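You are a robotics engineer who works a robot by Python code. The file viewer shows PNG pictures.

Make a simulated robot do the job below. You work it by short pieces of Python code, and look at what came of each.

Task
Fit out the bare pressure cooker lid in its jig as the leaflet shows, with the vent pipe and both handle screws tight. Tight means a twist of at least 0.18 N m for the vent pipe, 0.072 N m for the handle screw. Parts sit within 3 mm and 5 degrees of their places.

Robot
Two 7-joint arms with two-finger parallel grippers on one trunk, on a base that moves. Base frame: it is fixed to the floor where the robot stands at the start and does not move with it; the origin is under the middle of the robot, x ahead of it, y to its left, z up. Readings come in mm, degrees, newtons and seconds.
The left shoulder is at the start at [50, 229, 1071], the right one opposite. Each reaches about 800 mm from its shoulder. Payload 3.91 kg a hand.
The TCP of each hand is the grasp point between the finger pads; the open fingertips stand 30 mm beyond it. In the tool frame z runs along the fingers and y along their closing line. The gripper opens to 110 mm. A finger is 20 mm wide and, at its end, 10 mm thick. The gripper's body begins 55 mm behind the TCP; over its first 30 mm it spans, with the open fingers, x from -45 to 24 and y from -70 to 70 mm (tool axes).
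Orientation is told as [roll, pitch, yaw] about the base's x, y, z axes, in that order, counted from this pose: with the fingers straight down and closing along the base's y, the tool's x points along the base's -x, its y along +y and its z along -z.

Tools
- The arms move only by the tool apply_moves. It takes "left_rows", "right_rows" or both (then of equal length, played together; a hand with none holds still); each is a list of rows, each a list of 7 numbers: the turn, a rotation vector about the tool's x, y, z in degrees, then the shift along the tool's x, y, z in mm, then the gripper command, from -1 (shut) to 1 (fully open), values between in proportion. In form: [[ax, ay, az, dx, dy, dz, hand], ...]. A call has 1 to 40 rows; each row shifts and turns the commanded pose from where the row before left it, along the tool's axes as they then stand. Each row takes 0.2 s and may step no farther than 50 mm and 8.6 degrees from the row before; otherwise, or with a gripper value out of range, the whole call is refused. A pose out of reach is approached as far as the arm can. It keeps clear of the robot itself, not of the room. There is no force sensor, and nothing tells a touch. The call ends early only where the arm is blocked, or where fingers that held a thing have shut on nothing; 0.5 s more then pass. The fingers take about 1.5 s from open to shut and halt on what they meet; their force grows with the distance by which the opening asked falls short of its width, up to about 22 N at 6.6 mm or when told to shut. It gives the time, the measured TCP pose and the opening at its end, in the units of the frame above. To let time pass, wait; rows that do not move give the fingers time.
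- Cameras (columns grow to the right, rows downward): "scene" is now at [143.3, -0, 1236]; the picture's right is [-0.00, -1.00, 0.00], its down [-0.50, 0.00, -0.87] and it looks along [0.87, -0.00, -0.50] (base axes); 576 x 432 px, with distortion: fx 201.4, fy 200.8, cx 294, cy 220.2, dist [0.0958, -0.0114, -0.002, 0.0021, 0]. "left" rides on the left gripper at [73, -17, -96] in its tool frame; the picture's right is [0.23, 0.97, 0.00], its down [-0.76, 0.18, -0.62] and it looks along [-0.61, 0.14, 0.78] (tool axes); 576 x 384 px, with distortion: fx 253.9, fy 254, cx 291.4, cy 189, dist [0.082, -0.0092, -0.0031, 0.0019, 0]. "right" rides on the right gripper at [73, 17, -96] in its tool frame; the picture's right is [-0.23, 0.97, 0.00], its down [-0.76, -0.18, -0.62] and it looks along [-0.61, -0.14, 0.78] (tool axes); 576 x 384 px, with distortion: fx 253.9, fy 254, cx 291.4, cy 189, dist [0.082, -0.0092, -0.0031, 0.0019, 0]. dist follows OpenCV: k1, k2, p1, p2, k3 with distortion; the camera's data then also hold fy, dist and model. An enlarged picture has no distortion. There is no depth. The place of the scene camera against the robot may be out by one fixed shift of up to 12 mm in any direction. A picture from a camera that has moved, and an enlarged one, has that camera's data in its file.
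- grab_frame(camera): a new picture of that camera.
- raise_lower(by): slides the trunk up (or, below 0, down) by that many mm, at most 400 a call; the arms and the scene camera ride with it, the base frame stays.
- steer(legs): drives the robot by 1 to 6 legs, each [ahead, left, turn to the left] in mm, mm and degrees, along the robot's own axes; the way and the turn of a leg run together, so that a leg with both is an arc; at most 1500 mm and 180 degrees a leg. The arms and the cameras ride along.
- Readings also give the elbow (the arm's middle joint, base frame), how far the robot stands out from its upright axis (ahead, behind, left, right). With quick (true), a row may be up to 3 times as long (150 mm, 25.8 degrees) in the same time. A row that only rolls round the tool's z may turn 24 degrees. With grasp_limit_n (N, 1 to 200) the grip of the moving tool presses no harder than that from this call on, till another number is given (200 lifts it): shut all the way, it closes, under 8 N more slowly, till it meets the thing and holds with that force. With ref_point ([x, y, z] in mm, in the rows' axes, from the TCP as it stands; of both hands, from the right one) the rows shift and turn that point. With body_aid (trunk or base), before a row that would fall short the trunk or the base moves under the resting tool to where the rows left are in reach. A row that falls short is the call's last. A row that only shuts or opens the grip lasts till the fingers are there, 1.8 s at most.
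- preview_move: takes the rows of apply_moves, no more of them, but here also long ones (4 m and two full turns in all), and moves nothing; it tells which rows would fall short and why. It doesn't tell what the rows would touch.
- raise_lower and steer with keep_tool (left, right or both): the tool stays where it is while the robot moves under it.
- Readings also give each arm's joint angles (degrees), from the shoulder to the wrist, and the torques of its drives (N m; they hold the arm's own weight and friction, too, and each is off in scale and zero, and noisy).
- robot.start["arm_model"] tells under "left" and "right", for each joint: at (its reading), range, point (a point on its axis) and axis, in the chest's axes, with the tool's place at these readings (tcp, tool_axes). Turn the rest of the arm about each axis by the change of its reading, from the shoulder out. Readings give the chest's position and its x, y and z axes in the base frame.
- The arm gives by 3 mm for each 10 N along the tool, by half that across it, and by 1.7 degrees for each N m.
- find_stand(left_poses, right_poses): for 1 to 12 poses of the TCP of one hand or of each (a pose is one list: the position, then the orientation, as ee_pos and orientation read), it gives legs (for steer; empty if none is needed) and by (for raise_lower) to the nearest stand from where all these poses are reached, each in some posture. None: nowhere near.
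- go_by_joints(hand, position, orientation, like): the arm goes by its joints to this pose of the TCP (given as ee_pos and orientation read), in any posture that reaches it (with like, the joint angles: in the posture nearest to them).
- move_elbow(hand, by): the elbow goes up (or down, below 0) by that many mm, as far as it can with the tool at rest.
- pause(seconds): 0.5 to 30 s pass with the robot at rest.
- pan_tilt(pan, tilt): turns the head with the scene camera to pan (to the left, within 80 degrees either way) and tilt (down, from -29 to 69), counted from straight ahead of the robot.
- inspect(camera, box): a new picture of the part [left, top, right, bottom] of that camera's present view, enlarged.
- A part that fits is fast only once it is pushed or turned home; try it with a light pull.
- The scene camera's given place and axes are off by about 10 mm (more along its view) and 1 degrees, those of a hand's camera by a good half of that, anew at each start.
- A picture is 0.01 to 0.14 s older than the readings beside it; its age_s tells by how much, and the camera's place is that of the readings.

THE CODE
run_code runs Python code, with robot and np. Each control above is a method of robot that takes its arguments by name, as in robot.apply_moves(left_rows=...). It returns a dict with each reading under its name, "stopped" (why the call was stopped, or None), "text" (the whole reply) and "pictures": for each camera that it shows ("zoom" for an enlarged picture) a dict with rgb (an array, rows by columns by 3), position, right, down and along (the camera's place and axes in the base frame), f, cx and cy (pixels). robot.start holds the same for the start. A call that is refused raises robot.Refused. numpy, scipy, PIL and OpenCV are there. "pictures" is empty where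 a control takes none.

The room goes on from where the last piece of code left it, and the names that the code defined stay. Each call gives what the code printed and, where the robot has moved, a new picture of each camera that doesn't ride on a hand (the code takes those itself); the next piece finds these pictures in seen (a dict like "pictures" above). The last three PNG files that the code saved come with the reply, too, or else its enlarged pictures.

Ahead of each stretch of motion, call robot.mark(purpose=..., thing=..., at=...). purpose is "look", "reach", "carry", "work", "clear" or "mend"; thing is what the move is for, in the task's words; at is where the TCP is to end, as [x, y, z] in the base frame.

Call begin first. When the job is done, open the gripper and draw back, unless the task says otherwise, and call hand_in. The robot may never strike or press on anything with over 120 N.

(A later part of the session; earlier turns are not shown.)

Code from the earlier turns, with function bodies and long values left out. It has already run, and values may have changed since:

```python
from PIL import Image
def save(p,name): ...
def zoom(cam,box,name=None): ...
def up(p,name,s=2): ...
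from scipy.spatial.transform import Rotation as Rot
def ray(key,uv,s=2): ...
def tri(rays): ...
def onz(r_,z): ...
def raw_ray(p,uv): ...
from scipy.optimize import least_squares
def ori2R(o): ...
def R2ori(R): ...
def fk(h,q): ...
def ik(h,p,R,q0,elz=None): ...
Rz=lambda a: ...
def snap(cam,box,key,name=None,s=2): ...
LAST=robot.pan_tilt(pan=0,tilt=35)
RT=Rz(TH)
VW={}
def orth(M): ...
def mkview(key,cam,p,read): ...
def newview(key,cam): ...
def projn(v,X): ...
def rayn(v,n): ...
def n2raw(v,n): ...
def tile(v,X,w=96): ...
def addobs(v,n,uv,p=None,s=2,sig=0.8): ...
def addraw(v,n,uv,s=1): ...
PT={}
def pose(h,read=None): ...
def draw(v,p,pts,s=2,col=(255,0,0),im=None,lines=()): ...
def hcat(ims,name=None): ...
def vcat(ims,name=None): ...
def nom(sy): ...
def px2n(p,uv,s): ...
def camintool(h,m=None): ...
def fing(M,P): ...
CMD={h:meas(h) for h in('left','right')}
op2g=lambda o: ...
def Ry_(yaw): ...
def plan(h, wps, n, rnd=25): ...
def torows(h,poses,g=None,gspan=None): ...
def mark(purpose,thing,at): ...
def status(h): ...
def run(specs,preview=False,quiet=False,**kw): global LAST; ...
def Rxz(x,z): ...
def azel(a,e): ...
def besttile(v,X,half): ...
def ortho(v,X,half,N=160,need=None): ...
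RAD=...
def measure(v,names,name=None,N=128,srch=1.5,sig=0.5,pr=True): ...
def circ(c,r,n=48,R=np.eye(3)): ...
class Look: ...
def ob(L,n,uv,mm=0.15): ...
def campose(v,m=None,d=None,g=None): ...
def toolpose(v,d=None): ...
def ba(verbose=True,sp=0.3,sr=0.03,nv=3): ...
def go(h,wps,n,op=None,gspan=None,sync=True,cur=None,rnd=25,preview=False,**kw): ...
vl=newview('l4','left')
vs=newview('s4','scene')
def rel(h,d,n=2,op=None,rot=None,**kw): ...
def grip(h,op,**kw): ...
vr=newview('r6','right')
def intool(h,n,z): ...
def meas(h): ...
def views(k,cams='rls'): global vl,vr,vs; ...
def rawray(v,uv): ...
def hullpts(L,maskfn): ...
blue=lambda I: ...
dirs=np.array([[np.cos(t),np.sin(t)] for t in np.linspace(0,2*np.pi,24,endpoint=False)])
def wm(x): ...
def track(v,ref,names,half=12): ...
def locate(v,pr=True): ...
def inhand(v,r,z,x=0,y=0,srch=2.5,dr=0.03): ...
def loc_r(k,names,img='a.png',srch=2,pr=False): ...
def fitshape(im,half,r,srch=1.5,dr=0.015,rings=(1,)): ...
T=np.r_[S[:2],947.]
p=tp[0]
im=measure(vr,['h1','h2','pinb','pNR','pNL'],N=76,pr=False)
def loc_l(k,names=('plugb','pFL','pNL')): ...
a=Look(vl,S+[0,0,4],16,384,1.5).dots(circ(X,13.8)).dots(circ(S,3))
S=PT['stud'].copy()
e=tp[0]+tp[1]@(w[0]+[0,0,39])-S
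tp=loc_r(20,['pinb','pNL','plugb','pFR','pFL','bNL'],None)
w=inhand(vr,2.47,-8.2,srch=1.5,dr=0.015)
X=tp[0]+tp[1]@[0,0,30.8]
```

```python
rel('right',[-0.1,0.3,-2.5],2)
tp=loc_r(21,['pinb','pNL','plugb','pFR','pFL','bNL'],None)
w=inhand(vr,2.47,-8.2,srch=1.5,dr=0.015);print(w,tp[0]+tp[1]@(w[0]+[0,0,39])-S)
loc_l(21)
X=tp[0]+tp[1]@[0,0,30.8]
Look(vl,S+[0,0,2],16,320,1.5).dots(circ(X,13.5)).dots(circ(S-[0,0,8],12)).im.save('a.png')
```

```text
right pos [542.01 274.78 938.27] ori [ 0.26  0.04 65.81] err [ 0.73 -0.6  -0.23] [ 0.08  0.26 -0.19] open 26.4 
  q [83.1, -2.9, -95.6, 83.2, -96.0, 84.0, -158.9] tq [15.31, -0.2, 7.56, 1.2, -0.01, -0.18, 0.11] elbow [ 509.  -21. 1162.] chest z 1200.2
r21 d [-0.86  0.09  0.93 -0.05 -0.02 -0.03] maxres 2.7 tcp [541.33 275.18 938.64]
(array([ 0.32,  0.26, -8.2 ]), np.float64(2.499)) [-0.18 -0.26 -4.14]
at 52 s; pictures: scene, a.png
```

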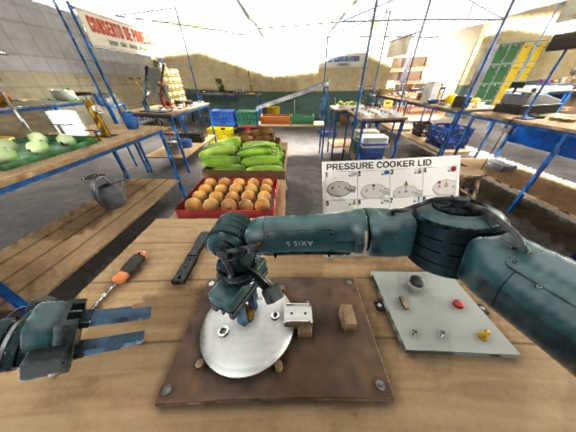

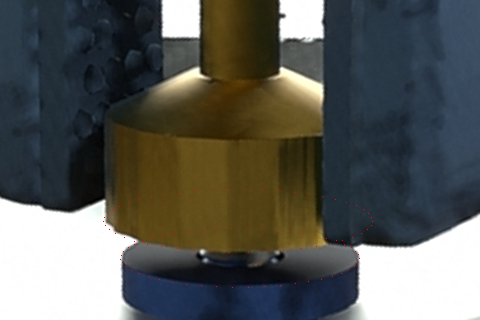

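```python
def vcheck(k,names):
    global tp
    tp=loc_r(k,names,None)
    w=inhand(vr,2.49,-8.2,srch=1.5,dr=0.015);print(w,tp[0]+tp[1]@(w[0]+[0,0,39])-S)
    loc_l(k)
    X=tp[0]+tp[1]@[0,0,30.8]
    return Look(vl,S+[0,0,2],16,320,1.5).dots(circ(X,13.5)).dots(circ(S-[0,0,8],12)).im
rel('right',[0,0,-1.8],2)
vcheck(22,['pinb','pNL','plugb','pFR','pFL','bNL']).save('a.png')
```

```text
right pos [542.09 274.73 938.28] ori [ 0.27  0.03 65.81] err [ 0.8  -0.66  1.58] [ 0.09  0.26 -0.19] open 26.6 
  q [83.1, -2.9, -95.6, 83.2, -96.0, 84.0, -158.9] tq [13.4, -0.5, 6.28, 0.88, -0.18, -0.34, 0.08] elbow [ 509.  -21. 1162.] chest z 1201.3
r22 d [-0.9   0.18  0.89 -0.05 -0.02 -0.04] maxres 2.6 tcp [541.34 275.18 938.62]
(array([ 0.31,  0.29, -8.2 ]), np.float64(2.501)) [-0.19 -0.23 -4.16]
at 53 s; pictures: scene, a.png
```

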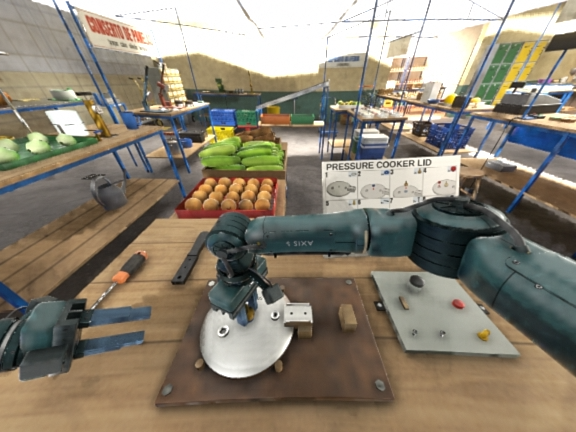

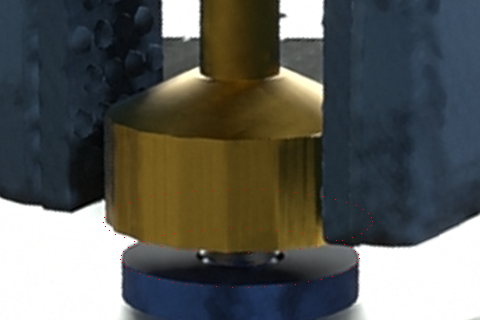

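```python
def roll(h,ang,dz=0,n=None,op=None,dxy=(0,0),**kw):
    # clockwise (seen from above) by ang about the vertical through the TCP, sinking dz
    n=n or int(np.ceil(abs(ang)/23))+1
    w=np.ones(n); 
    if n>2: w[0]=w[-1]=.5
    s=np.cumsum(w)/w.sum(); p,R=CMD[h]
    poses=[(p+np.r_[dxy,-dz]*t,R@Rz(ang*t)) for t in s]
    run({h:(poses,None if op is None else op2g(op))},**kw)
mark('work','the vent pipe',[S[0],S[1],935])
roll('right',320,0.5,grasp_limit_n=200)
def visible(v,names,op=None):
    # landmarks inside the picture and not behind the gripper
    op=op or LAST[v['cam']+'_opening']; out=[]; p,R=toolpose(v); o,_=campose(v)
    for n in names:
        ok=True
        for X in circ(PT[n],abs(RAD[n])*1.1,6):
            u=n2raw(v,projn(v,X))[0]
            if not(3<u[0]<572 and 3<u[1]<380) or np.abs(projn(v,X)).max()>1.4: ok=False;break
            Q=(o+np.linspace(0,1,150)[:,None]*(X-o)-p)@R
            if ((abs(Q[:,0])<max(14,op/2))&(abs(Q[:,1])<op/2+np.where(Q[:,2]>12,11,19))&(Q[:,2]<32)).any() or ((Q[:,0]<26)&(Q[:,2]<-52)).any(): ok=False;break
        if ok: out.append(n)
    return out
def loc_r(k,names,img=None,srch=2,pr=False,mx=6):
    views(k,'r'); locate(vr,False); names=visible(vr,names)[:mx]; im=measure(vr,names,img,N=96,srch=srch,pr=pr); print(names,end=' '); locate(vr); return toolpose(vr)
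LM=['pinb','plugb','h1','pNL','pFR','pFL','pNR','h2','bNL','bFL','bFR','bNR']
vcheck(23,LM).save('a.png')
```

```text
right pos [542.24 274.88 937.15] ori [ -0.     0.21 105.95] err [ 0.96 -0.5   0.95] [-0.2  -0.06 -0.05] open 26.0 
  q [66.9, -4.1, -77.8, 83.1, -114.9, 100.1, 156.5] tq [14.83, -2.34, 6.44, 2.88, -0.17, -0.18, 0.17] elbow [ 485.  -13. 1083.] chest z 1200.9
['pinb'] r23 d [-0.47  1.1   0.4   0.03 -0.04  0.03] maxres 1.4 tcp [541.51 275.59 937.23]
(array([ 0.26,  0.1 , -8.2 ]), np.float64(2.5)) [ 0.47 -0.04 -5.55]
at 56 s; pictures: scene, a.png
```

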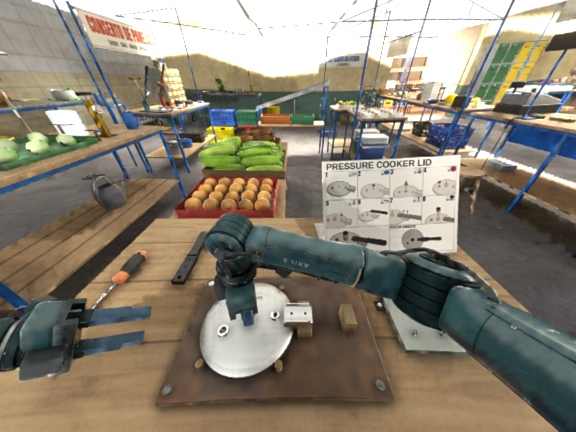

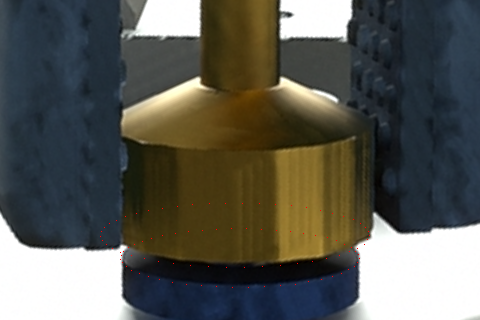

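```python
rel('right',[0,0,1.0],1,op=34,quiet=True)
roll('right',-320,0,op=34,quiet=True)
grip('right',0)
roll('right',320,1.1)
vcheck(24,LM).save('a.png')
```

```text
right pos [541.91 274.67 937.46] ori [-0.02 -0.22 66.26] err [ 0.62 -0.72  0.26] [ 0.19 -0.11  0.26] open 26.5 
  q [83.7, -3.0, -96.4, 83.4, -95.6, 83.2, -159.1] tq [14.34, 0.18, 7.45, 1.67, -0.03, -0.16, 0.18] elbow [ 508.  -22. 1165.] chest z 1201.1
right pos [541.83 275.09 936.54] ori [ -0.     0.05 105.96] err [ 0.54 -0.29  0.44] [-0.05 -0.01 -0.04] open 26.4 
  q [67.5, -3.9, -78.7, 83.1, -114.2, 99.3, 156.8] tq [13.65, -2.28, 6.76, 2.94, -0.07, -0.06, 0.2] elbow [ 487.  -19. 1085.] chest z 1201.8
['pinb'] r24 d [ 0.96  0.69 -0.58  0.04  0.01  0.02] maxres 0.9 tcp [541.95 275.64 936.64]
(array([ 0.94,  0.27, -8.2 ]), np.float64(2.49)) [ 0.94 -0.62 -6.14]
at 64 s; pictures: scene, a.png
```

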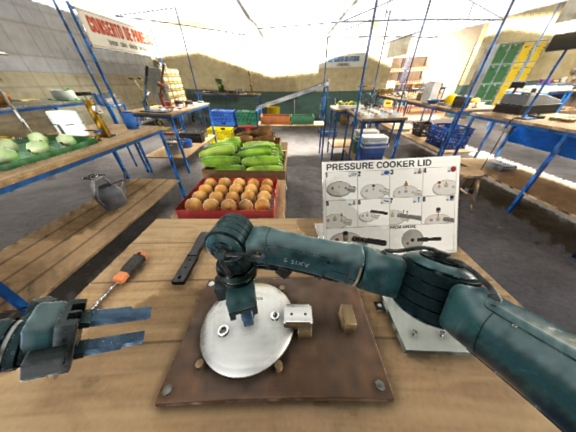

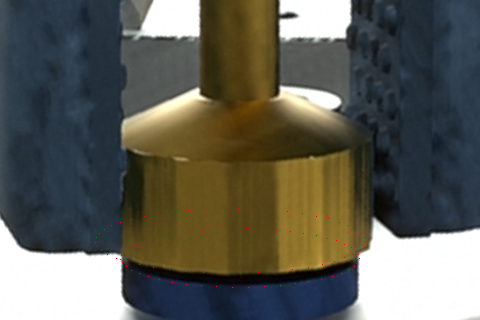

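```python
rel('right',[-0.3,0,0.8],1,op=34,quiet=True)
roll('right',-320,0,op=34,quiet=True)
grip('right',0)
roll('right',320,1.1)
vcheck(25,LM).save('a.png')
```

```text
right pos [541.32 275.56 937.8 ] ori [ 0.15 -0.19 66.09] err [0.34 0.18 0.9 ] [0.24 0.06 0.09] open 26.1 
  q [83.6, -3.0, -96.2, 83.4, -95.7, 83.3, -159.0] tq [14.82, 0.02, 7.49, 1.28, 0.05, -0.22, 0.11] elbow [ 509.  -22. 1161.] chest z 1200.8
right pos [542.42 275.53 935.95] ori [ -0.12   0.02 105.78] err [1.43 0.14 0.15] [ 0.01 -0.12 -0.22] open 25.7 
  q [67.8, -3.7, -78.9, 83.3, -113.9, 98.9, 157.2] tq [13.63, -2.39, 7.0, 2.89, -0.11, -0.03, 0.19] elbow [ 485.  -18. 1087.] chest z 1200.8
['pinb'] r25 d [-1.02 -0.53  0.24  0.01  0.02  0.01] maxres 1.1 tcp [541.74 275.57 935.94]
(array([ 1.23,  0.34, -8.2 ]), np.float64(2.478)) [ 0.8  -0.94 -6.84]
at 72 s; pictures: scene, a.png
```

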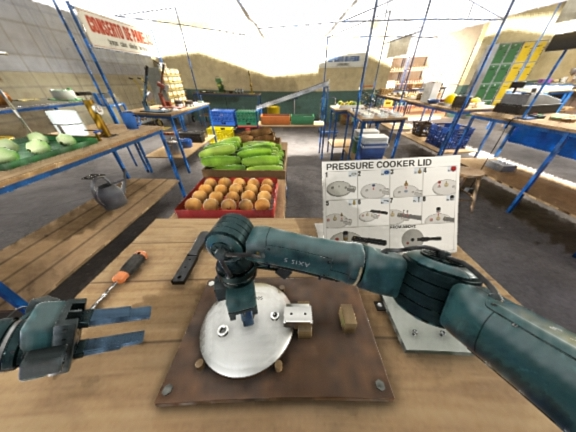

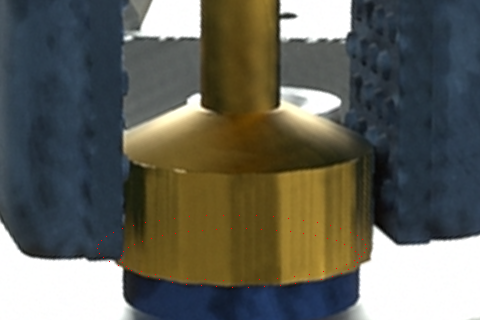

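```python
rel('right',[-0.2,-0.2,0.4],1,op=34,quiet=True)
roll('right',-270,0,op=34)
grip('right',0)
tot=0
for a_ in [46]+[22]*10:
    roll('right',a_,a_/360*1.25,n=2 if a_>24 else 1,quiet=True); tot+=a_
    print(tot,LAST['right_joint torques'][6],LAST['right_opening'],np.degrees(Rot.from_matrix(pose('right')[1]@CMD['right'][1].T).as_rotvec())[2].round(2))
    if LAST['right_joint torques'][6]>0.36 or LAST['stopped']: break
vcheck(26,LM).save('a.png')
```

```text
right pos [540.6  275.74 936.66] ori [ 0.21  0.01 16.1 ] err [-0.19  0.55  0.46] [0.2  0.06 0.1 ] open 33.8 
  q [82.8, -2.9, -95.5, 83.5, -96.5, 84.0, -108.9] tq [14.96, 0.75, 7.08, 1.4, -0.04, -0.13, 0.17] elbow [ 506.  -22. 1157.] chest z 1199.8
right pos [540.76 275.49 936.72] ori [ 0.14  0.   16.08] err [-0.03  0.3   0.52] [0.13 0.04 0.08] open 26.0 
  q [82.8, -2.9, -95.5, 83.5, -96.5, 84.0, -108.9] tq [14.37, 0.52, 7.47, 1.58, -0.06, -0.37, 0.12] elbow [ 506.  -22. 1157.] chest z 1199.8
46 0.1 25.8 -0.0
68 0.09 25.8 -0.1
90 0.1 25.8 -0.1
112 0.12 25.8 -0.2
134 0.3 26.1 0.2
156 0.29 25.4 0.1
178 0.31 26.1 -0.0
200 0.42 25.3 0.4
['pinb', 'h1', 'pFL'] r26 d [ 0.79  0.15 -0.22  0.03  0.01  0.26] maxres 4.5 tcp [541.13 275.15 936.11]
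(array([ 1.44,  0.46, -8.2 ]), np.float64(2.483)) [ 1.45 -0.68 -6.67]
at 82 s; pictures: scene, a.png
```

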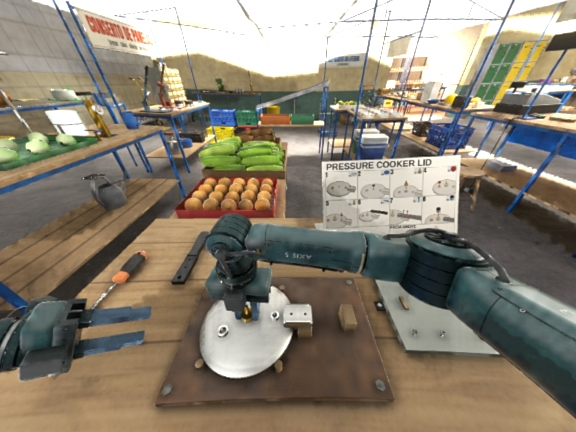

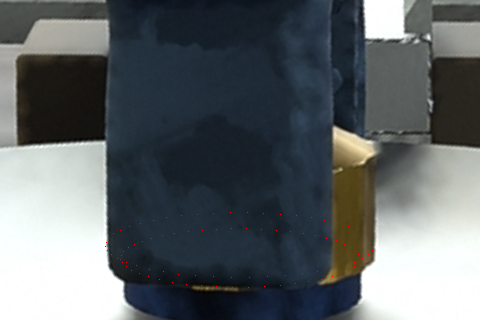

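```python
def tq(h,n=4):
    global LAST
    out=[]
    for i in range(n):
        LAST=robot.pause(seconds=0.5); out.append(LAST[h+'_joint torques'][6])
    return out
print(tq('right',4),LAST['right_opening'],LAST['right_orientation'],R2ori(RT@CMD['right'][1]))
print([VW[k]['read']['right_joint torques'][6] for k in VW if k[0]=='r'])
ims=[]
for k in('r23','r24','r25','r26'):
    v=VW[k]; ims.append(Look(v,S+[0,0,14],22,300,fresh=False).im if besttile(v,S+[0,0,14],6.6) is not None else Image.new('RGB',(10,10)))
hcat(ims,'a.png')
```

```text
[0.28, 0.3, 0.19, 0.29] 25.7 [0.0, -0.2, -166.0] [   0.     0.  -166.2]
[0.09, 0.12, 0.1, 0.12, 0.04, 0.16, 0.15, 0.16, 0.06, 0.15, 0.12, 0.17, 0.03, 0.08, 0.07, 0.16, 0.14, 0.07, 0.08, 0.09, 0.11, 0.08, 0.17, 0.2, 0.19, 0.42]
at 84 s; pictures: scene, a.png
```

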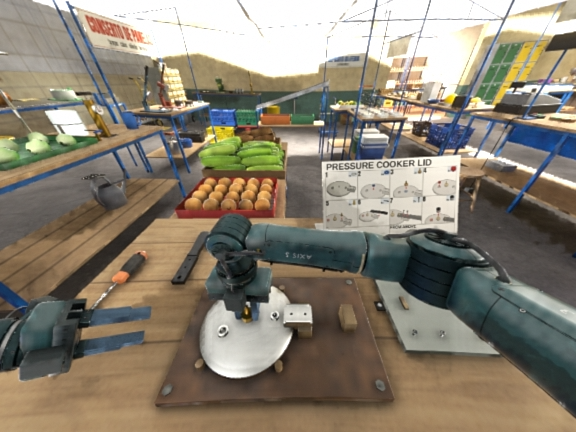

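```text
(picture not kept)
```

```python
C=np.r_[S[:2],916.3]
def rimview(v):
    im=ortho(v,C,17,400); return Image.fromarray((255*(im/255)**0.7).astype('u1'))
i1=rimview(vr); j1=Look(vl,C-[8,0,5],10,400,0.8).im
roll('right',9,0,n=1)
tp=loc_r(27,['pinb','h1','h2']); i2=rimview(vr); loc_l(27); j2=Look(vl,C-[8,0,5],10,400,0.8).im
hcat([i1,i2,j1,j2],'a.png')
```

```text
Traceback (most recent call last):
  File "code50", line 5, in <module>
    i1=rimview(vr); j1=Look(vl,C-[8,0,5],10,400,0.8).im
  File "code50", line 4, in rimview
    im=ortho(v,C,17,400); return Image.fromarray((255*(im/255)**0.7).astype('u1'))
                                                       ~~^~~~
TypeError: unsupported operand type(s) for /: 'NoneType' and 'int'
at 84 s; pictures: none, as the robot has not moved
```

```python
tp=loc_r(26,['pFL','pFR','pNL','pNR']);loc_l(26)
i1=rimview(vr); j1=Look(vl,C-[8,0,5],10,400,0.8).im
roll('right',9,0,n=1)
tp=loc_r(27,['pFL','pFR','pNL','pNR']); i2=rimview(vr); loc_l(27); j2=Look(vl,C-[8,0,5],10,400,0.8).im
hcat([i1,i2,j1,j2],'a.png')
```

```text
['pFL'] r26 d [0.94 0.6  1.07 0.02 0.04 0.02] maxres 0.7 tcp [540.74 275.68 935.91]
right pos [540.78 275.88 935.9 ] ori [ -0.01  -0.05 167.14] err [-0.01  0.69  0.4 ] [0.02 0.05 0.14] open 26.4 
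  q [72.8, -3.1, -84.6, 83.2, -107.8, 94.0, 97.6] tq [13.86, -0.98, 7.21, 2.62, -0.05, 0.09, 0.37] elbow [ 497.  -21. 1108.] chest z 1199.5
['pFL', 'pNR'] r27 d [ 0.59 -0.45  0.47  0.03  0.01  0.24] maxres 4.1 tcp [540.42 275.43 936.1 ]
at 84 s; pictures: scene, a.png
```

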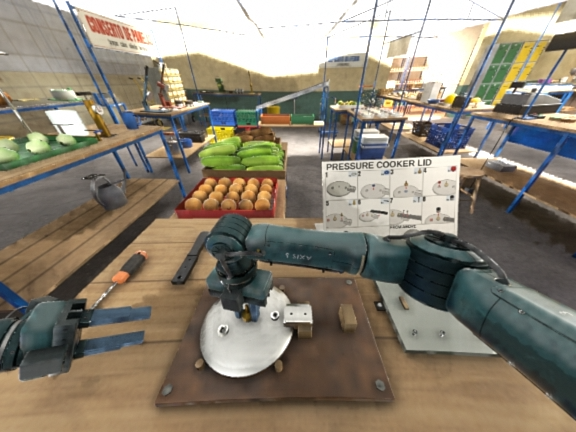

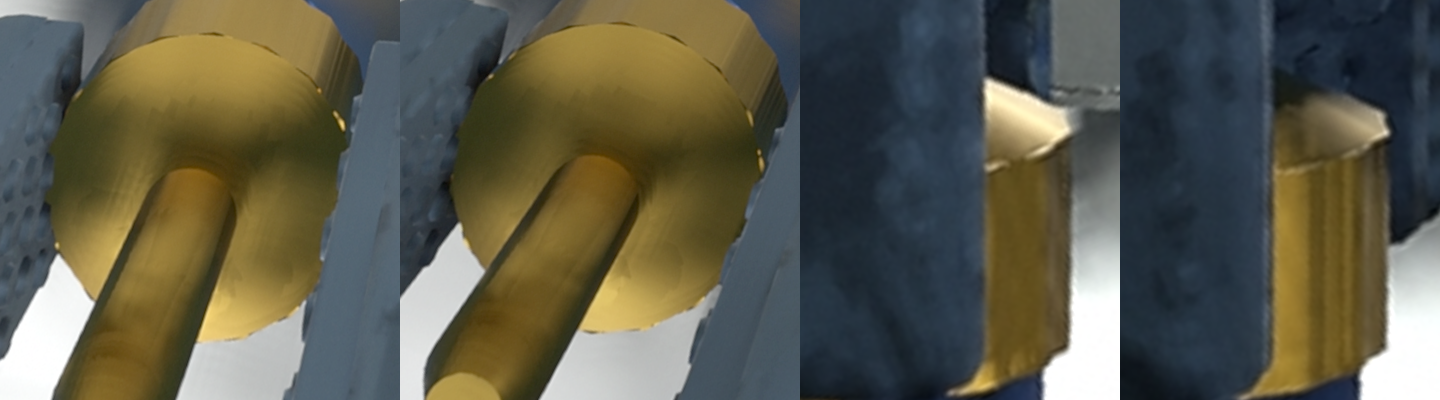

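```python
del VW['r27'],VW['r26']
mark('clear','the vent pipe',[541,275,985])
grip('right',34,quiet=True)
P=np.array([598.6,-211.]); T=np.r_[P,928]
mark('reach','the red plug',[P[0],P[1],905])
p,R=meas('right')
go('right',[((p[0],p[1],992),Ry_(-190)),((P[0],P[1],965),Ry_(-86)),(T,Ry_(-86))],23,op=32,rnd=22)
views(28);locate(vr,False)
measure(vs,['bFR','bNR','pFL','pNL','scA'],pr=False);locate(vs)
track(vl,VW['l9'],['pFR','pFL','pNL']);locate(vl)
X=np.r_[P,879]
a=Look(vl,S-[0,0,0],18,384,1);b=Look(vl,X,16,384,1);c=Look(vr,X,16,384,1);d=Look(vs,X,16,384,1)
for L in(b,c,d): L.dots(circ(np.r_[P,873.6],10),(0,255,0)).dots(circ(np.r_[P,883],10),(0,255,0))
hcat([b.im,c.im,d.im],'a.png');hcat([a.im,Image.fromarray(vr['raw']['rgb'])],'b.png')
```

```text
right pos [ 600.42 -212.55  926.14] ori [  0.11   0.17 -85.93] err [ 1.82 -1.55 -1.86] [ 0.18 -0.1   0.07] open 31.0 
  q [69.9, 67.8, -79.7, 96.5, -98.3, 82.4, -65.5] tq [11.4, 3.75, 7.34, 1.48, -0.11, -0.2, 0.15] elbow [ 328. -338. 1156.] chest z 1199.5
s28 d [-0.07 -0.07 -0.   -0.    0.    0.01] maxres 0.5
track poor pFR 0.51636565
l28 d [-0.73  0.01 -0.1   0.   -0.05 -0.06] maxres 2.2 tcp [492.79 474.15 956.16]
at 90 s; pictures: scene, a.png, b.png
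```

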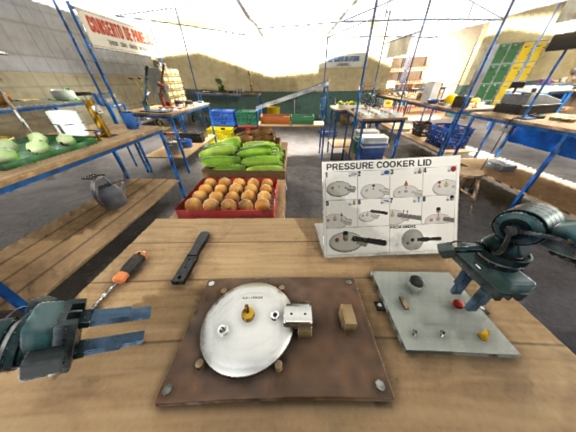

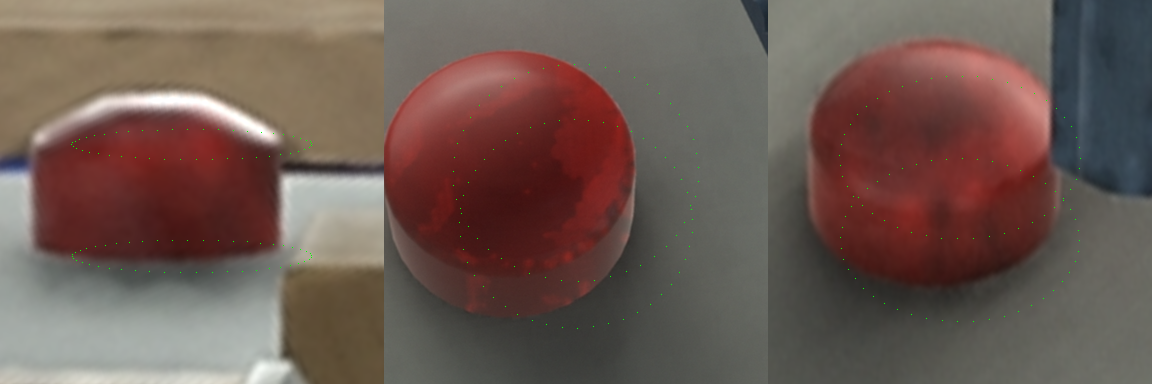

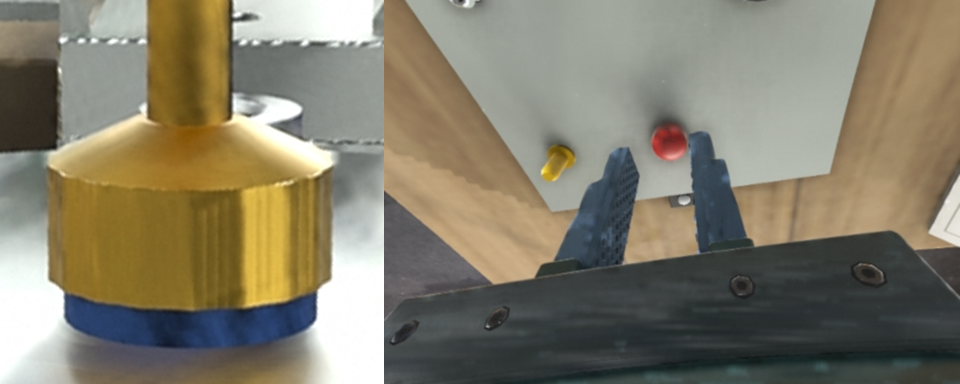

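```python
measure(vr,['pin'],srch=3);locate(vr)
Ls=[Look(vr,PT[n],8,240) for n in('tNR','tFR')]
redm=lambda I:(I[...,0]>I[...,1]*1.3)&(I[...,0]>I[...,2]*1.25)
X=np.array([602.5,-211,879]);c=Look(vr,X,16,300,1);d=Look(vs,X,16,300,1)
def rev(x,prof): return np.concatenate([circ([x[0],x[1],x[2]+z],r) for r,z in prof])
def fitrev(Ls_,mask,x0,prof,free=(0,1)):
    sup=[(hullpts(L,mask)@dirs.T).max(0)+.5 for L in Ls_]; x0=np.array(x0,float)
    def mk(y):
        x=x0.copy();x[list(free)]=y[:-1];return x,[(r*y[-1],z) for r,z in prof]
    s=least_squares(lambda y:np.concatenate([(L.px(rev(*mk(y)))@dirs.T).max(0)-u for L,u in zip(Ls_,sup)]),np.r_[x0[list(free)],1],loss='cauchy')
    x,pf=mk(s.x)
    for L in Ls_: L.dots(rev(x,pf),(0,255,0))
    print(x,'scale',s.x[-1].round(3),'res',np.median(np.abs(s.fun)).round(2)); return x
RP=[(10.3,0),(10.3,9),(5,12.5)]
x1=fitrev([c],redm,[602.5,-211,873.7],RP);x2=fitrev([d],redm,[602.5,-211,873.7],RP)
hcat([L.im for L in Ls+[c,d]],'a.png')
```

```text
r28 pin(0.50,-0.85,r2.99) 
r28 d [-0.08  1.28 -0.29  0.03  0.02 -0.05] maxres 1.4 tcp [ 599.82 -211.74  926.05]
[ 603.07 -212.94  873.7 ] scale 1.008 res 0.36
[ 603.15 -212.96  873.7 ] scale -1.026 res 1.05
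at 90 s; pictures: a.png
```

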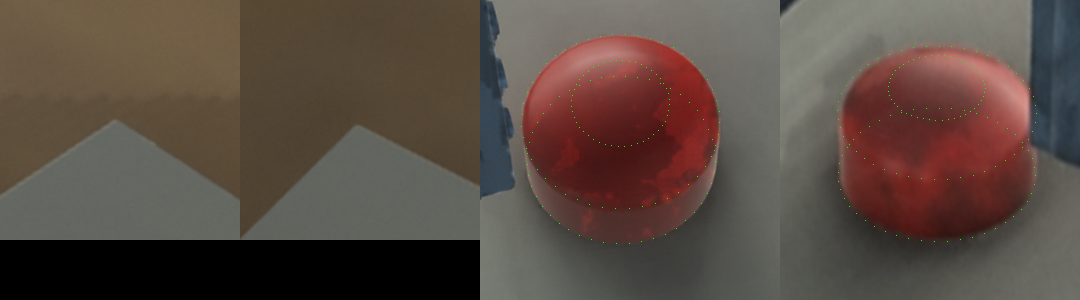

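```python
ob(Ls[0],'tNR',(115,119),.15);ob(Ls[1],'tFR',(117,124),.15)
RP=[(10.4,0),(10.4,9),(5,12.7)]
T=np.array([603.1,-212.95,905.2])
go('right',[(T+[0,0,12],Ry_(-86)),(T,Ry_(-86))],6,cur=toolpose(vr),rnd=5,quiet=True)
grip('right',0,grasp_limit_n=14)
tp=loc_r(29,['pin'])
c=Look(vr,[603.1,-213,879],16,384,1)
x1=fitrev([c],redm,[603.1,-213,873.7],RP); RH=tp[1].T@(x1-tp[0]);print(RH)
c.im.save('a.png')
```

```text
right pos [ 603.2  -213.15  905.99] ori [ -0.27  -0.13 -86.03] err [ 0.1  -0.2   0.79] [-0.15  0.26 -0.03] open 19.7 
  q [68.1, 66.3, -80.5, 94.2, -99.6, 80.3, -66.0] tq [12.09, 4.5, 7.39, 1.43, -0.05, -0.11, 0.09] elbow [ 337. -336. 1152.] chest z 1199.5
['pin'] r29 d [0.52 0.6  0.17 0.03 0.01 0.02] maxres 0.8 tcp [ 603.4  -212.78  905.51]
[ 603.48 -212.96  873.7 ] scale 0.993 res 1.18
[-0.11  0.2  31.81]
at 92 s; pictures: scene, a.png
```

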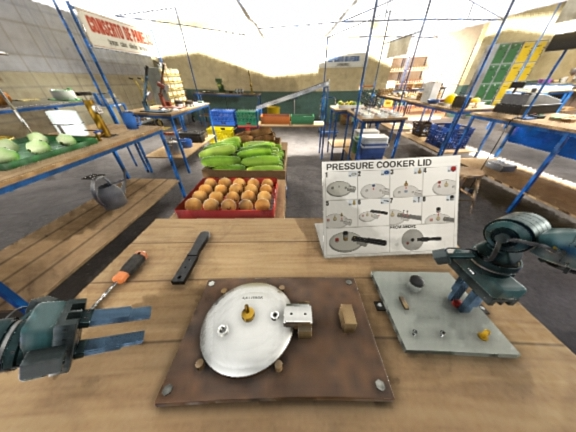

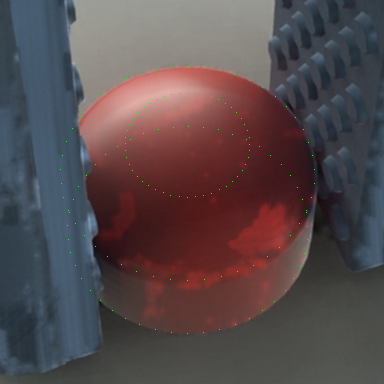

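```python
B=PT['plugb'].copy();p=tp[0]
mark('carry','the red safety plug',[B[0],B[1],940])
go('right',[((p[0],p[1],960),Ry_(-86)),((B[0]+15,B[1]-110,998),Ry_(-86)),((B[0],B[1],998),Ry_(-86)),((B[0],B[1],957),Ry_(-86))],23,rnd=20,cur=tp)
JM=['pNL','pFR','pFL','pNR','bNL','bFL','bFR','bNR']
tp=loc_r(30,['plugb','pinb','h1','h2']+JM,'b.png',srch=2.5,pr=True,mx=8)
def loc_l(k,names=('pFL','pNL','bFL')):
    views(k,'l');track(vl,VW['l9'],names);locate(vl)
loc_l(30,('pFL','pNL','plugb'))
X=tp[0]+tp[1]@[-0.1,0,31.8]
a=Look(vl,B+[0,0,10],20,384,1.2).dots(rev(X,RP),(0,255,0)).dots(circ(B,7.15))
hcat([a.im,Image.fromarray(vr['raw']['rgb'])],'a.png')
```

```text
right pos [508.9  318.72 957.04] ori [  0.29   0.19 -86.  ] err [-1.01 -0.64  0.04] [ 0.21 -0.28  0.  ] open 19.7 
  q [78.0, -10.5, -87.9, 81.2, -102.6, 92.2, -2.7] tq [13.43, -0.41, 7.14, 2.57, -0.15, -0.32, 0.07] elbow [ 494.   21. 1140.] chest z 1199.2
r30 pNL(0.56,-0.15,r6.95) pFL(0.47,-0.10,r6.96) 
['pNL', 'pFL'] r30 d [ 0.22  0.72 -0.95  0.01  0.    0.04] maxres 0.9 tcp [508.47 318.86 957.12]
l30 d [-0.87  0.14 -0.06  0.01 -0.06 -0.07] maxres 8.3 tcp [492.67 474.38 956.19]
at 97 s; pictures: scene, b.png, a.png
```

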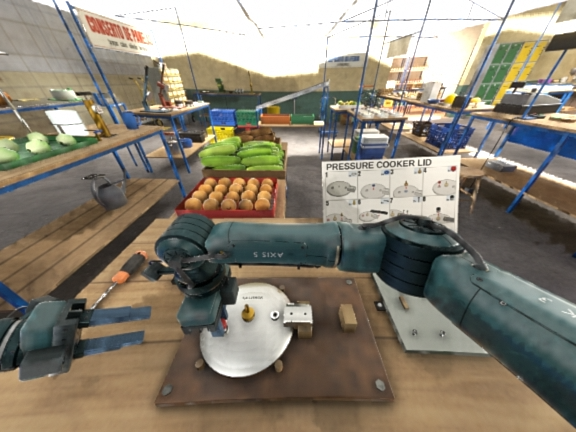

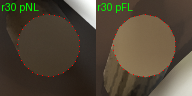

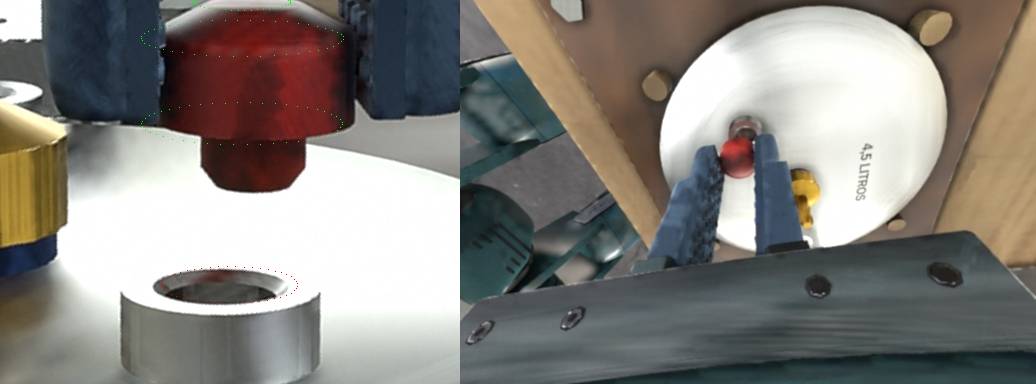

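```python
LID0={n:PT[n].copy() for n in('stud','h1','h2','pinb','plugb')}; LP=np.zeros(3)
def setlid(x):
    LP[:]=x
    for n in LID0: PT[n]=LID0['stud']+np.r_[x[:2],0]+Rz(x[2])@(LID0[n]-LID0['stud'])
def fitlid(vs_):
    def mu(v):
        if v['cam']=='scene': return np.zeros(6),np.array([.7]*3+[.05]*3)
        a,Ra=toolpose(v,np.zeros(6)); b,Rb=pose(v['cam'],v['read']); return np.r_[b-a,np.degrees(Rot.from_matrix(Rb@Ra.T).as_rotvec())]*np.array([.5]*3+[.3]*3),np.array([.55]*3+[.05]*3)
    ms=[mu(v) for v in vs_]; l0=LP.copy()
    def f(x):
        setlid(x[:3]); out=[(x[:3]-l0)/[2,2,1]]
        for i,v in enumerate(vs_):
            v['d']=x[3+6*i:9+6*i].copy(); out+=[(projn(v,PT[n])-o[0])/o[1] for n,o in v['obs'].items() if n in PT]+[(v['d']-ms[i][0])/ms[i][1]]
        return np.concatenate(out)
    s=least_squares(f,np.r_[LP,np.concatenate([m[0] for m in ms])],loss='soft_l1',f_scale=2); f(s.x)
    print('lid',LP,'maxres',np.abs(s.fun).max().round(1),{v['key']:v['d'][:3] for v in vs_})
setlid([1.8,0,0])
vl['obs']={};vl['d']=VW['l19']['d'].copy()
views(30,'s');locate(vs,False)
ims=[measure(vl,['pFL','pNL','plugb'],srch=3),measure(vr,['plugb','pFR','pNR'],srch=2.5),measure(vs,['pFL','pFR','pNR','bNR','h1','h2','pinb'],srch=2.5)]
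vcat([hcat(ims[:2]),ims[2]],'a.png')
fitlid([vr,vl,vs]); tp=toolpose(vr);print(tp[0]+tp[1]@[-0.1,0,31.8]-PT['plugb'])
```

```text
l30 pFL(-0.05,0.11,r6.95) pNL(0.04,0.13,r6.97) plugb(0.50,0.70,r7.02) 
r30 plugb(0.51,0.68,r7.13) pFR(-0.01,0.00,r6.97) pNR(0.02,0.08,r6.99) 
s30 pFL(-1.34,3.10,r6.93) pFR(-0.02,0.10,r7.00) pNR(0.00,0.06,r6.98) bNR(-0.01,0.04,r7.00) h1(-2.47,-0.00,r2.84) h2(-2.83,0.06,r2.80) pinb(-1.60,0.04,r5.54) 
lid [ 1.44 -0.   -1.13] maxres 14.5 {'r30': array([ 0.25,  0.71, -0.91]), 'l30': array([ 0.24,  0.08, -0.07]), 's30': array([ 0.09,  0.09, -0.15])}
[-3.59 -1.1  17.26]
at 97 s; pictures: a.png
```

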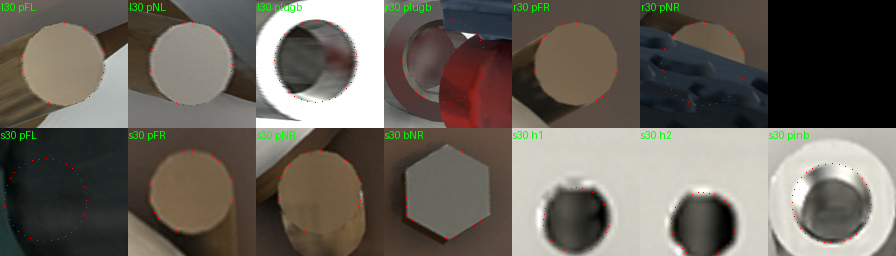

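```python
rel('right',[3.5,1.1,-9.5],4)
def chk(k,hp,tgt,lm,prof=None,lz=6,lidn=()):
    global tp
    views(k,'rl');locate(vr,False);vl['d']=VW['l30']['pos']+VW['l30']['d'][:3]-vl['pos'];vl['d']=np.r_[vl['d'],0,0,0]
    measure(vr,lm,srch=2.5,pr=False);measure(vl,['pFL','pNL'],srch=2.5,pr=False);locate(vr);locate(vl,False)
    tp=toolpose(vr);X=tp[0]+tp[1]@hp;print('part-target',X-PT[tgt])
    a=Look(vl,PT[tgt]+[0,0,lz],16,320,1.2);b=Look(vr,PT[tgt]+[0,0,lz],18,320,1.2)
    for L in(a,b):
        L.dots(circ(PT[tgt],RAD[tgt]))
        if prof: L.dots(rev(X,prof),(0,255,0))
    hcat([a.im,b.im],'a.png'); return a,b
chk(31,[-0.1,0,31.8],'plugb',['pNL','pFL','pFR'],RP);
```

```text
right pos [513.19 319.22 947.78] ori [  0.2    0.17 -86.02] err [-0.22 -1.24  0.28] [ 0.19 -0.19 -0.02] open 19.7 
  q [77.3, -10.6, -88.6, 79.9, -103.2, 91.2, -3.7] tq [13.4, -0.76, 7.07, 2.31, -0.15, -0.29, 0.12] elbow [ 490.   17. 1135.] chest z 1199.2
r31 d [-0.13  0.71  0.98  0.01  0.02  0.08] maxres 1.8 tcp [512.29 319.5  948.12]
part-target [ 0.17 -0.47  8.22]
at 98 s; pictures: scene, a.png
```

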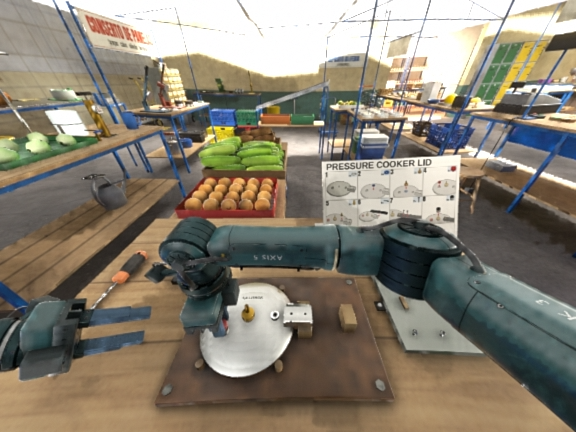

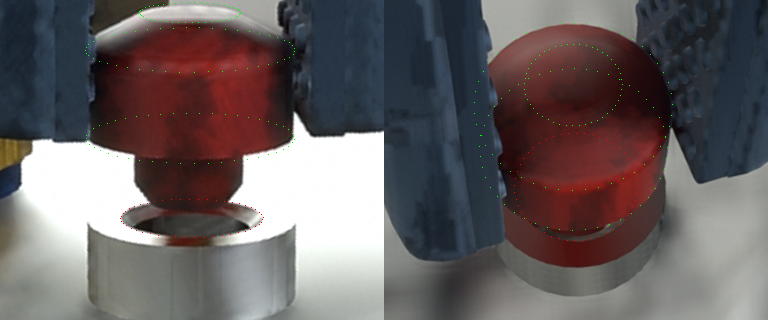

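```python
mark('work','the red safety plug',PT['plugb']+[0,0,31.8])
p,R=CMD['right']
go('right',[(p+[-0.2,0.45,-2],R),(p+[-0.2,0.45,-9.7],R)],6,sync=False,rnd=1,grasp_limit_n=200)
chk(32,[-0.1,0,31.8],'plugb',['pNL','pFL','pFR'],RP);
```

```text
right pos [512.2 320.7 942.4] ori [  0.35   0.08 -86.  ] err [-1.01 -0.21  4.6 ] [ 0.11 -0.35 -0.  ] open 19.6 
  q [76.9, -10.9, -89.2, 79.4, -103.6, 90.8, -3.9] tq [10.34, -1.32, 4.63, 1.31, -0.16, -0.79, 0.18] elbow [ 494.   21. 1133.] chest z 1200.8
r32 d [ 0.03 -1.    0.77  0.01  0.05  0.07] maxres 1.7 tcp [511.87 319.74 942.76]
part-target [-0.16 -0.27  2.87]
at 100 s; pictures: scene, a.png
```

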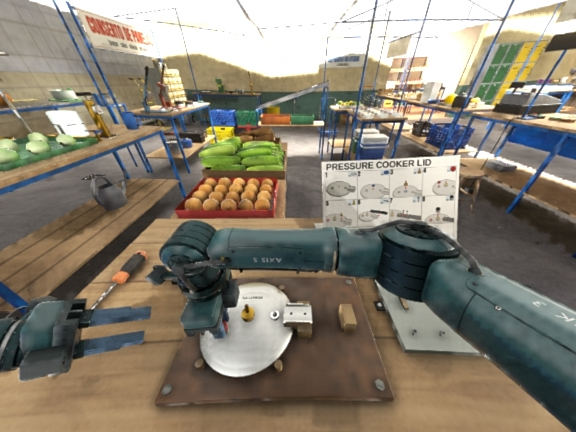

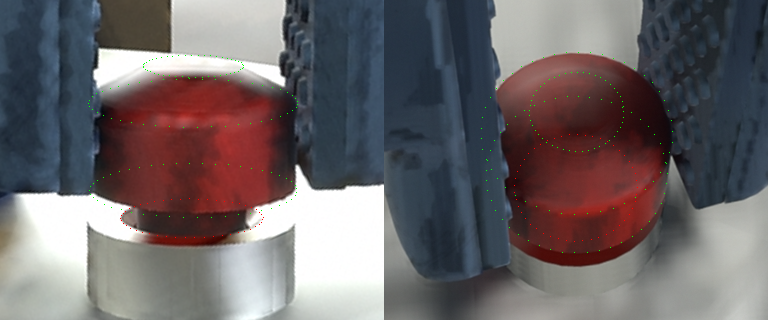

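```python
rel('right',[0,0,-3.5],2)
chk(33,[-0.1,0,31.8],'plugb',['pNL','pFL','pFR'],RP);
```

```text
right pos [513.03 319.83 939.11] ori [  0.3    0.09 -85.97] err [-0.18 -1.08  4.81] [ 0.11 -0.29  0.03] open 19.6 
  q [76.6, -10.9, -89.5, 79.2, -103.8, 90.5, -4.0] tq [9.37, -1.77, 4.26, 1.19, -0.17, -0.91, 0.03] elbow [ 493.   19. 1131.] chest z 1200.7
r33 d [-0.65  0.17  0.17 -0.01  0.01  0.  ] maxres 1.9 tcp [511.97 319.75 939.4 ]
part-target [-0.08 -0.27 -0.49]
at 100 s; pictures: scene, a.png
```

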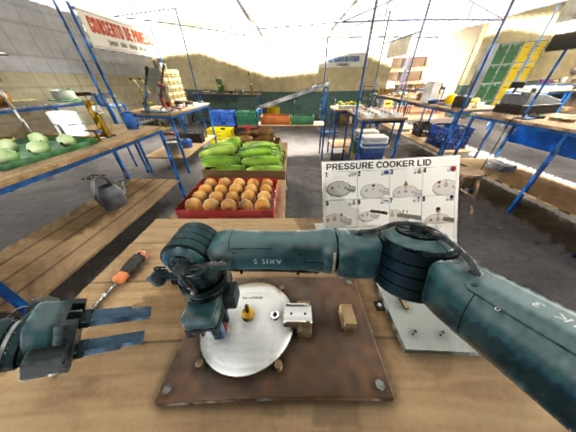

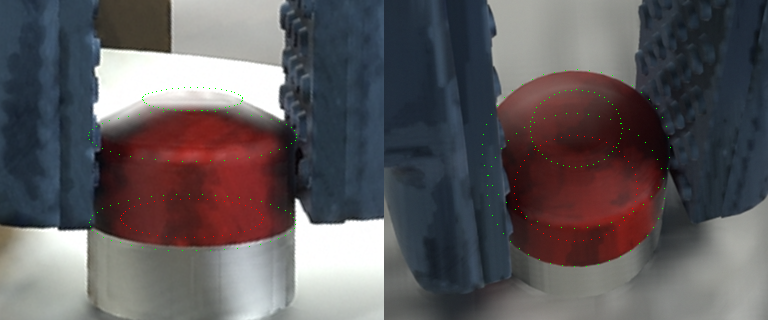

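```python
rel('right',[0,0,-1.5],1,quiet=True)
rel('right',[0,0,7.1],3)
chk(34,[-0.1,0,31.6],'plugb',['pNL','pFL','pFR'],RP);
```

```text
right pos [513.06 319.81 939.07] ori [  0.26   0.13 -85.96] err [-0.16 -1.1  -0.83] [ 0.15 -0.25  0.04] open 19.6 
  q [76.6, -10.7, -89.4, 79.5, -103.7, 90.4, -3.9] tq [13.79, -0.57, 7.31, 2.4, 0.11, -0.1, 0.17] elbow [ 494.   17. 1132.] chest z 1200.4
r34 d [-0.72  0.27  0.19 -0.04 -0.01  0.07] maxres 3.3 tcp [512.08 319.75 939.38]
part-target [-0.02 -0.25 -0.32]
at 101 s; pictures: scene, a.png
```

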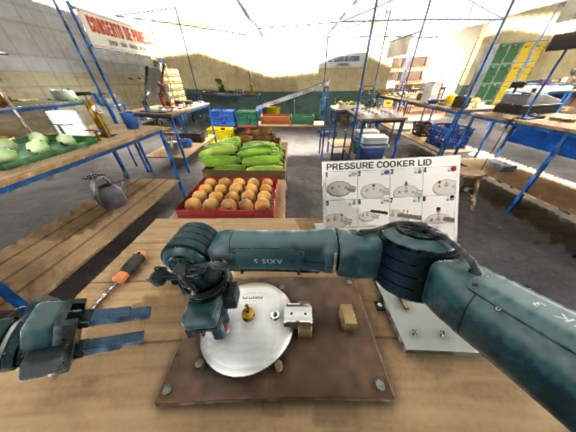

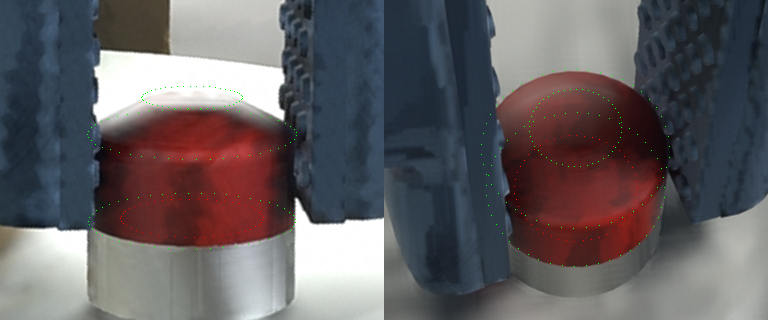

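```python
mark('clear','the red safety plug',[512,320,990])
grip('right',29,quiet=True)
P=PT['pin'].copy()
mark('reach','the yellow lock pin',[P[0],P[1],911])
p,R=tp;p=p+[0,0,0.7]
go('right',[((p[0],p[1],992),Ry_(-86)),((p[0]+4,p[1]-110,992),Ry_(-86)),((P[0],P[1],955),Ry_(-86)),((P[0],P[1],924),Ry_(-86))],21,op=20,gspan=(.3,.7),rnd=20,cur=(p,R))
views(35,'r');locate(vr,False);measure(vr,['pin','scB'],'a.png',srch=3);locate(vr)
tp=toolpose(vr);print(tp[1].T@(P-tp[0]))
```

```text
right pos [ 534.25 -215.09  925.38] ori [ -0.26  -0.11 -85.84] err [ 1.18 -0.23  1.38] [-0.13  0.25  0.16] open 19.7 
  q [66.8, 78.6, -80.2, 111.0, -98.9, 79.9, -61.3] tq [8.97, 4.78, 7.13, 1.64, -0.12, -0.26, 0.12] elbow [ 277. -358. 1175.] chest z 1201.5
r35 pin(1.36,-0.64,r3.02) 
r35 d [-1.58  0.15 -0.03  0.02 -0.02  0.01] maxres 2.4 tcp [ 532.98 -214.55  925.2 ]
[-0.27  0.21 27.53]
at 106 s; pictures: scene, a.png
```

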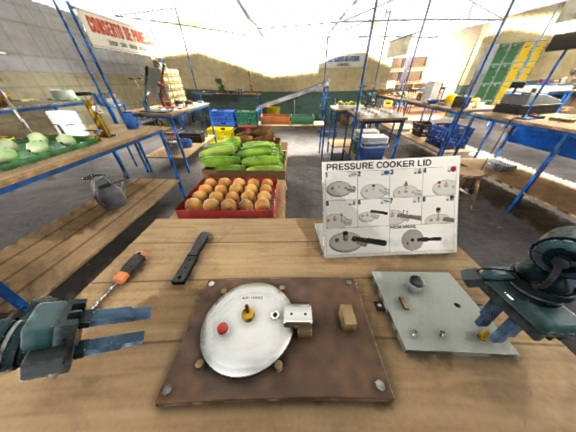

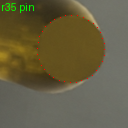

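```python
go('right',[((P[0],P[1],910),Ry_(-86))],4,cur=tp,quiet=True)
grip('right',0,grasp_limit_n=12)
views(36,'r');locate(vr,False);measure(vr,['pin'],srch=3);locate(vr)
tp=toolpose(vr);zt=(tp[1].T@(P-tp[0]))[2];print(zt,inhand(vr,3.0,zt,dr=0.015))
assert 6<LAST['right_opening']<10
B=PT['pinb'].copy();p=tp[0]
mark('carry','the yellow lock pin',B+[0,0,36])
go('right',[((p[0],p[1],972),Ry_(-86)),((B[0],B[1],978),Ry_(-86)),((B[0],B[1],958),Ry_(-86))],19,rnd=18,cur=tp)
views(37);locate(vr,False);vl['d']=np.r_[VW['l30']['pos']+VW['l30']['d'][:3]-vl['pos'],0,0,0]
ims=[measure(vl,['pFL','pNL'],srch=2.5,pr=False),measure(vr,visible(vr,JM)+['pinb'],srch=2.5),measure(vs,['pNL','pNR','bNR','h1','h2'],srch=2.5)]
fitlid([vr,vl,vs]);tp=toolpose(vr)
w=inhand(vr,3.0,zt,dr=0.015);X=tp[0]+tp[1]@(w[0]+[0,0,24]);print(w,X-PT['pinb'])
PP=[(7.5,0),(7.5,3),(3,24)]
Ls=[Look(v,PT['pinb']+[0,0,12],22,384,1).dots(rev(X,PP),(0,255,0)).dots(circ(PT['pinb'],5.56)) for v in(vl,vr,vs)]
vcat([hcat(ims),hcat([L.im for L in Ls])],'a.png')
```

```text
right pos [ 534.5  -215.57  909.15] ori [  0.2   -0.03 -85.94] err [ 1.43 -0.7  -0.85] [-0.02 -0.2   0.06] open 8.0 
  q [65.0, 78.1, -81.0, 110.3, -100.5, 77.1, -61.0] tq [9.09, 5.09, 7.11, 1.53, -0.06, -0.24, 0.15] elbow [ 277. -357. 1171.] chest z 1201.5
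r36 pin(1.55,-1.10,r3.02) 
r36 d [-0.64  1.12 -0.86 -0.03  0.01  0.01] maxres 2.8 tcp [ 532.94 -214.78  908.87]
11.20631905831524 (array([-0.1 ,  0.13, 11.21]), np.float64(3.018))
right pos [543.37 216.89 958.61] ori [ -0.14  -0.07 -85.98] err [ 0.68 -0.32  0.61] [-0.08  0.14  0.02] open 8.0 
  q [77.2, 7.8, -85.5, 94.4, -102.3, 93.6, -8.3] tq [14.39, 0.37, 7.45, 2.05, -0.14, -0.25, 0.16] elbow [ 502.  -82. 1134.] chest z 1201.1
r37 pFR(-0.12,-0.41,r6.95) pNR(-0.35,-0.46,r6.95) pinb(-0.34,-0.50,r5.54) 
s37 pNL(0.04,-0.00,r6.97) pNR(0.02,0.10,r6.99) bNR(0.03,0.08,r6.98) h1(-0.04,-0.09,r2.83) h2(-0.06,-0.21,r2.89) 
lid [ 1.29 -0.11 -1.1 ] maxres 0.7 {'r37': array([ 1.19,  0.99, -0.3 ]), 'l37': array([0.25, 0.13, 0.04]), 's37': array([-0.04, -0.02,  0.06])}
(array([-0.09,  0.13, 11.21]), np.float64(3.012)) [ 1.06 -0.06 15.01]
at 113 s; pictures: scene, a.png
```

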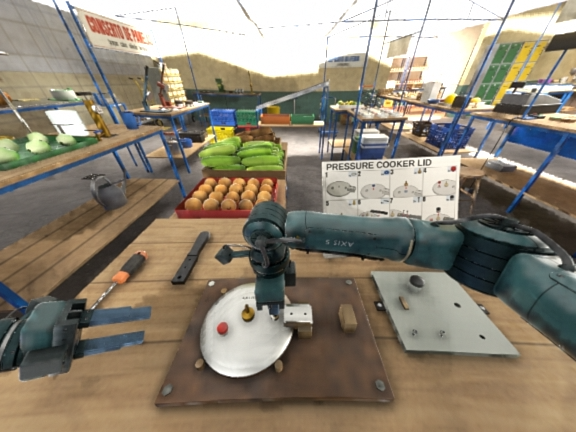

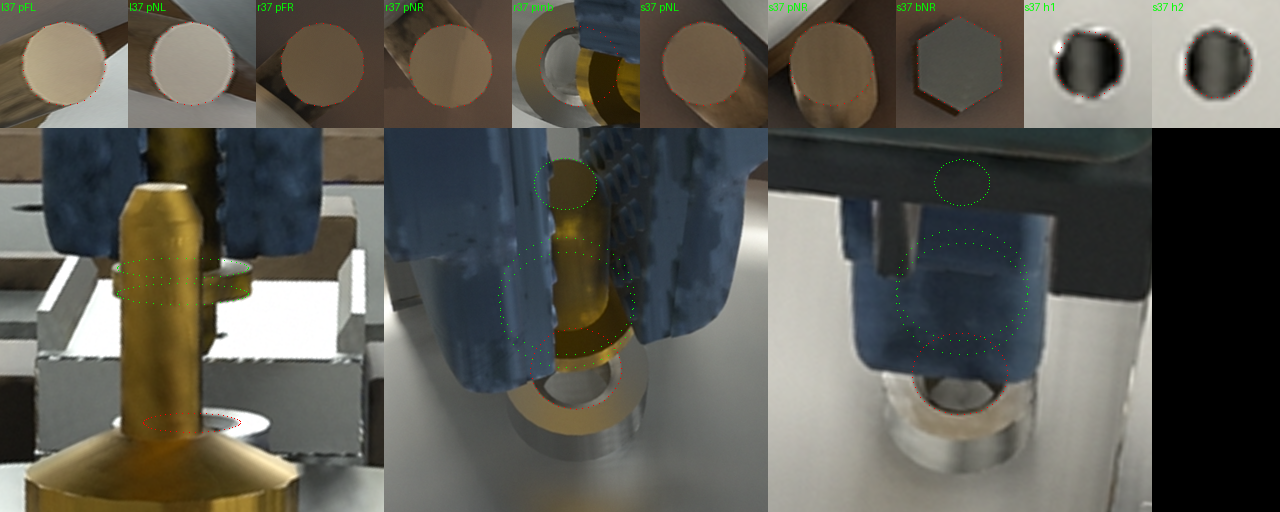

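```python
PP=[(8,0),(8,2.5),(3,24)];hp=w[0]+[0,0,24]
rel('right',[-0.9,0,-7.5],3,quiet=True)
tp=loc_r(38,['pFR','pNR','h1','h2']);e=tp[0]+tp[1]@hp-PT['pinb'];print(e)
if np.hypot(*e[:2])<1.0:
    p,R=CMD['right']
    go('right',[(p-[e[0]*.8,e[1]*.8,1.5],R),(p-[e[0]*.8,e[1]*.8,e[2]+1.0],R)],5,sync=False,rnd=1)
chk(39,hp,'pinb',['pFR','pNR'],PP);print(inhand(vr,3.0,zt,dr=0.015))
```

```text
['pFR', 'pNR'] r38 d [ 0.18  0.61  1.03 -0.01 -0.02 -0.02] maxres 0.8 tcp [542.16 217.12 951.45]
[-0.4  -0.1   8.05]
right pos [543.73 216.42 942.8 ] ori [ -0.14  -0.03 -86.05] err [ 1.62 -0.88  1.34] [-0.04  0.14 -0.05] open 8.0 
  q [75.9, 7.8, -86.8, 94.0, -103.7, 92.2, -8.5] tq [14.53, -0.23, 7.09, 2.26, -0.06, -0.2, 0.13] elbow [ 501.  -79. 1125.] chest z 1201.1
r39 d [-0.1   0.94  0.49 -0.04  0.02  0.06] maxres 1.3 tcp [543.08 216.92 943.24]
part-target [ 0.51 -0.27 -0.16]
(array([-0.1 ,  0.08, 11.21]), np.float64(3.006))
at 115 s; pictures: scene, a.png
```

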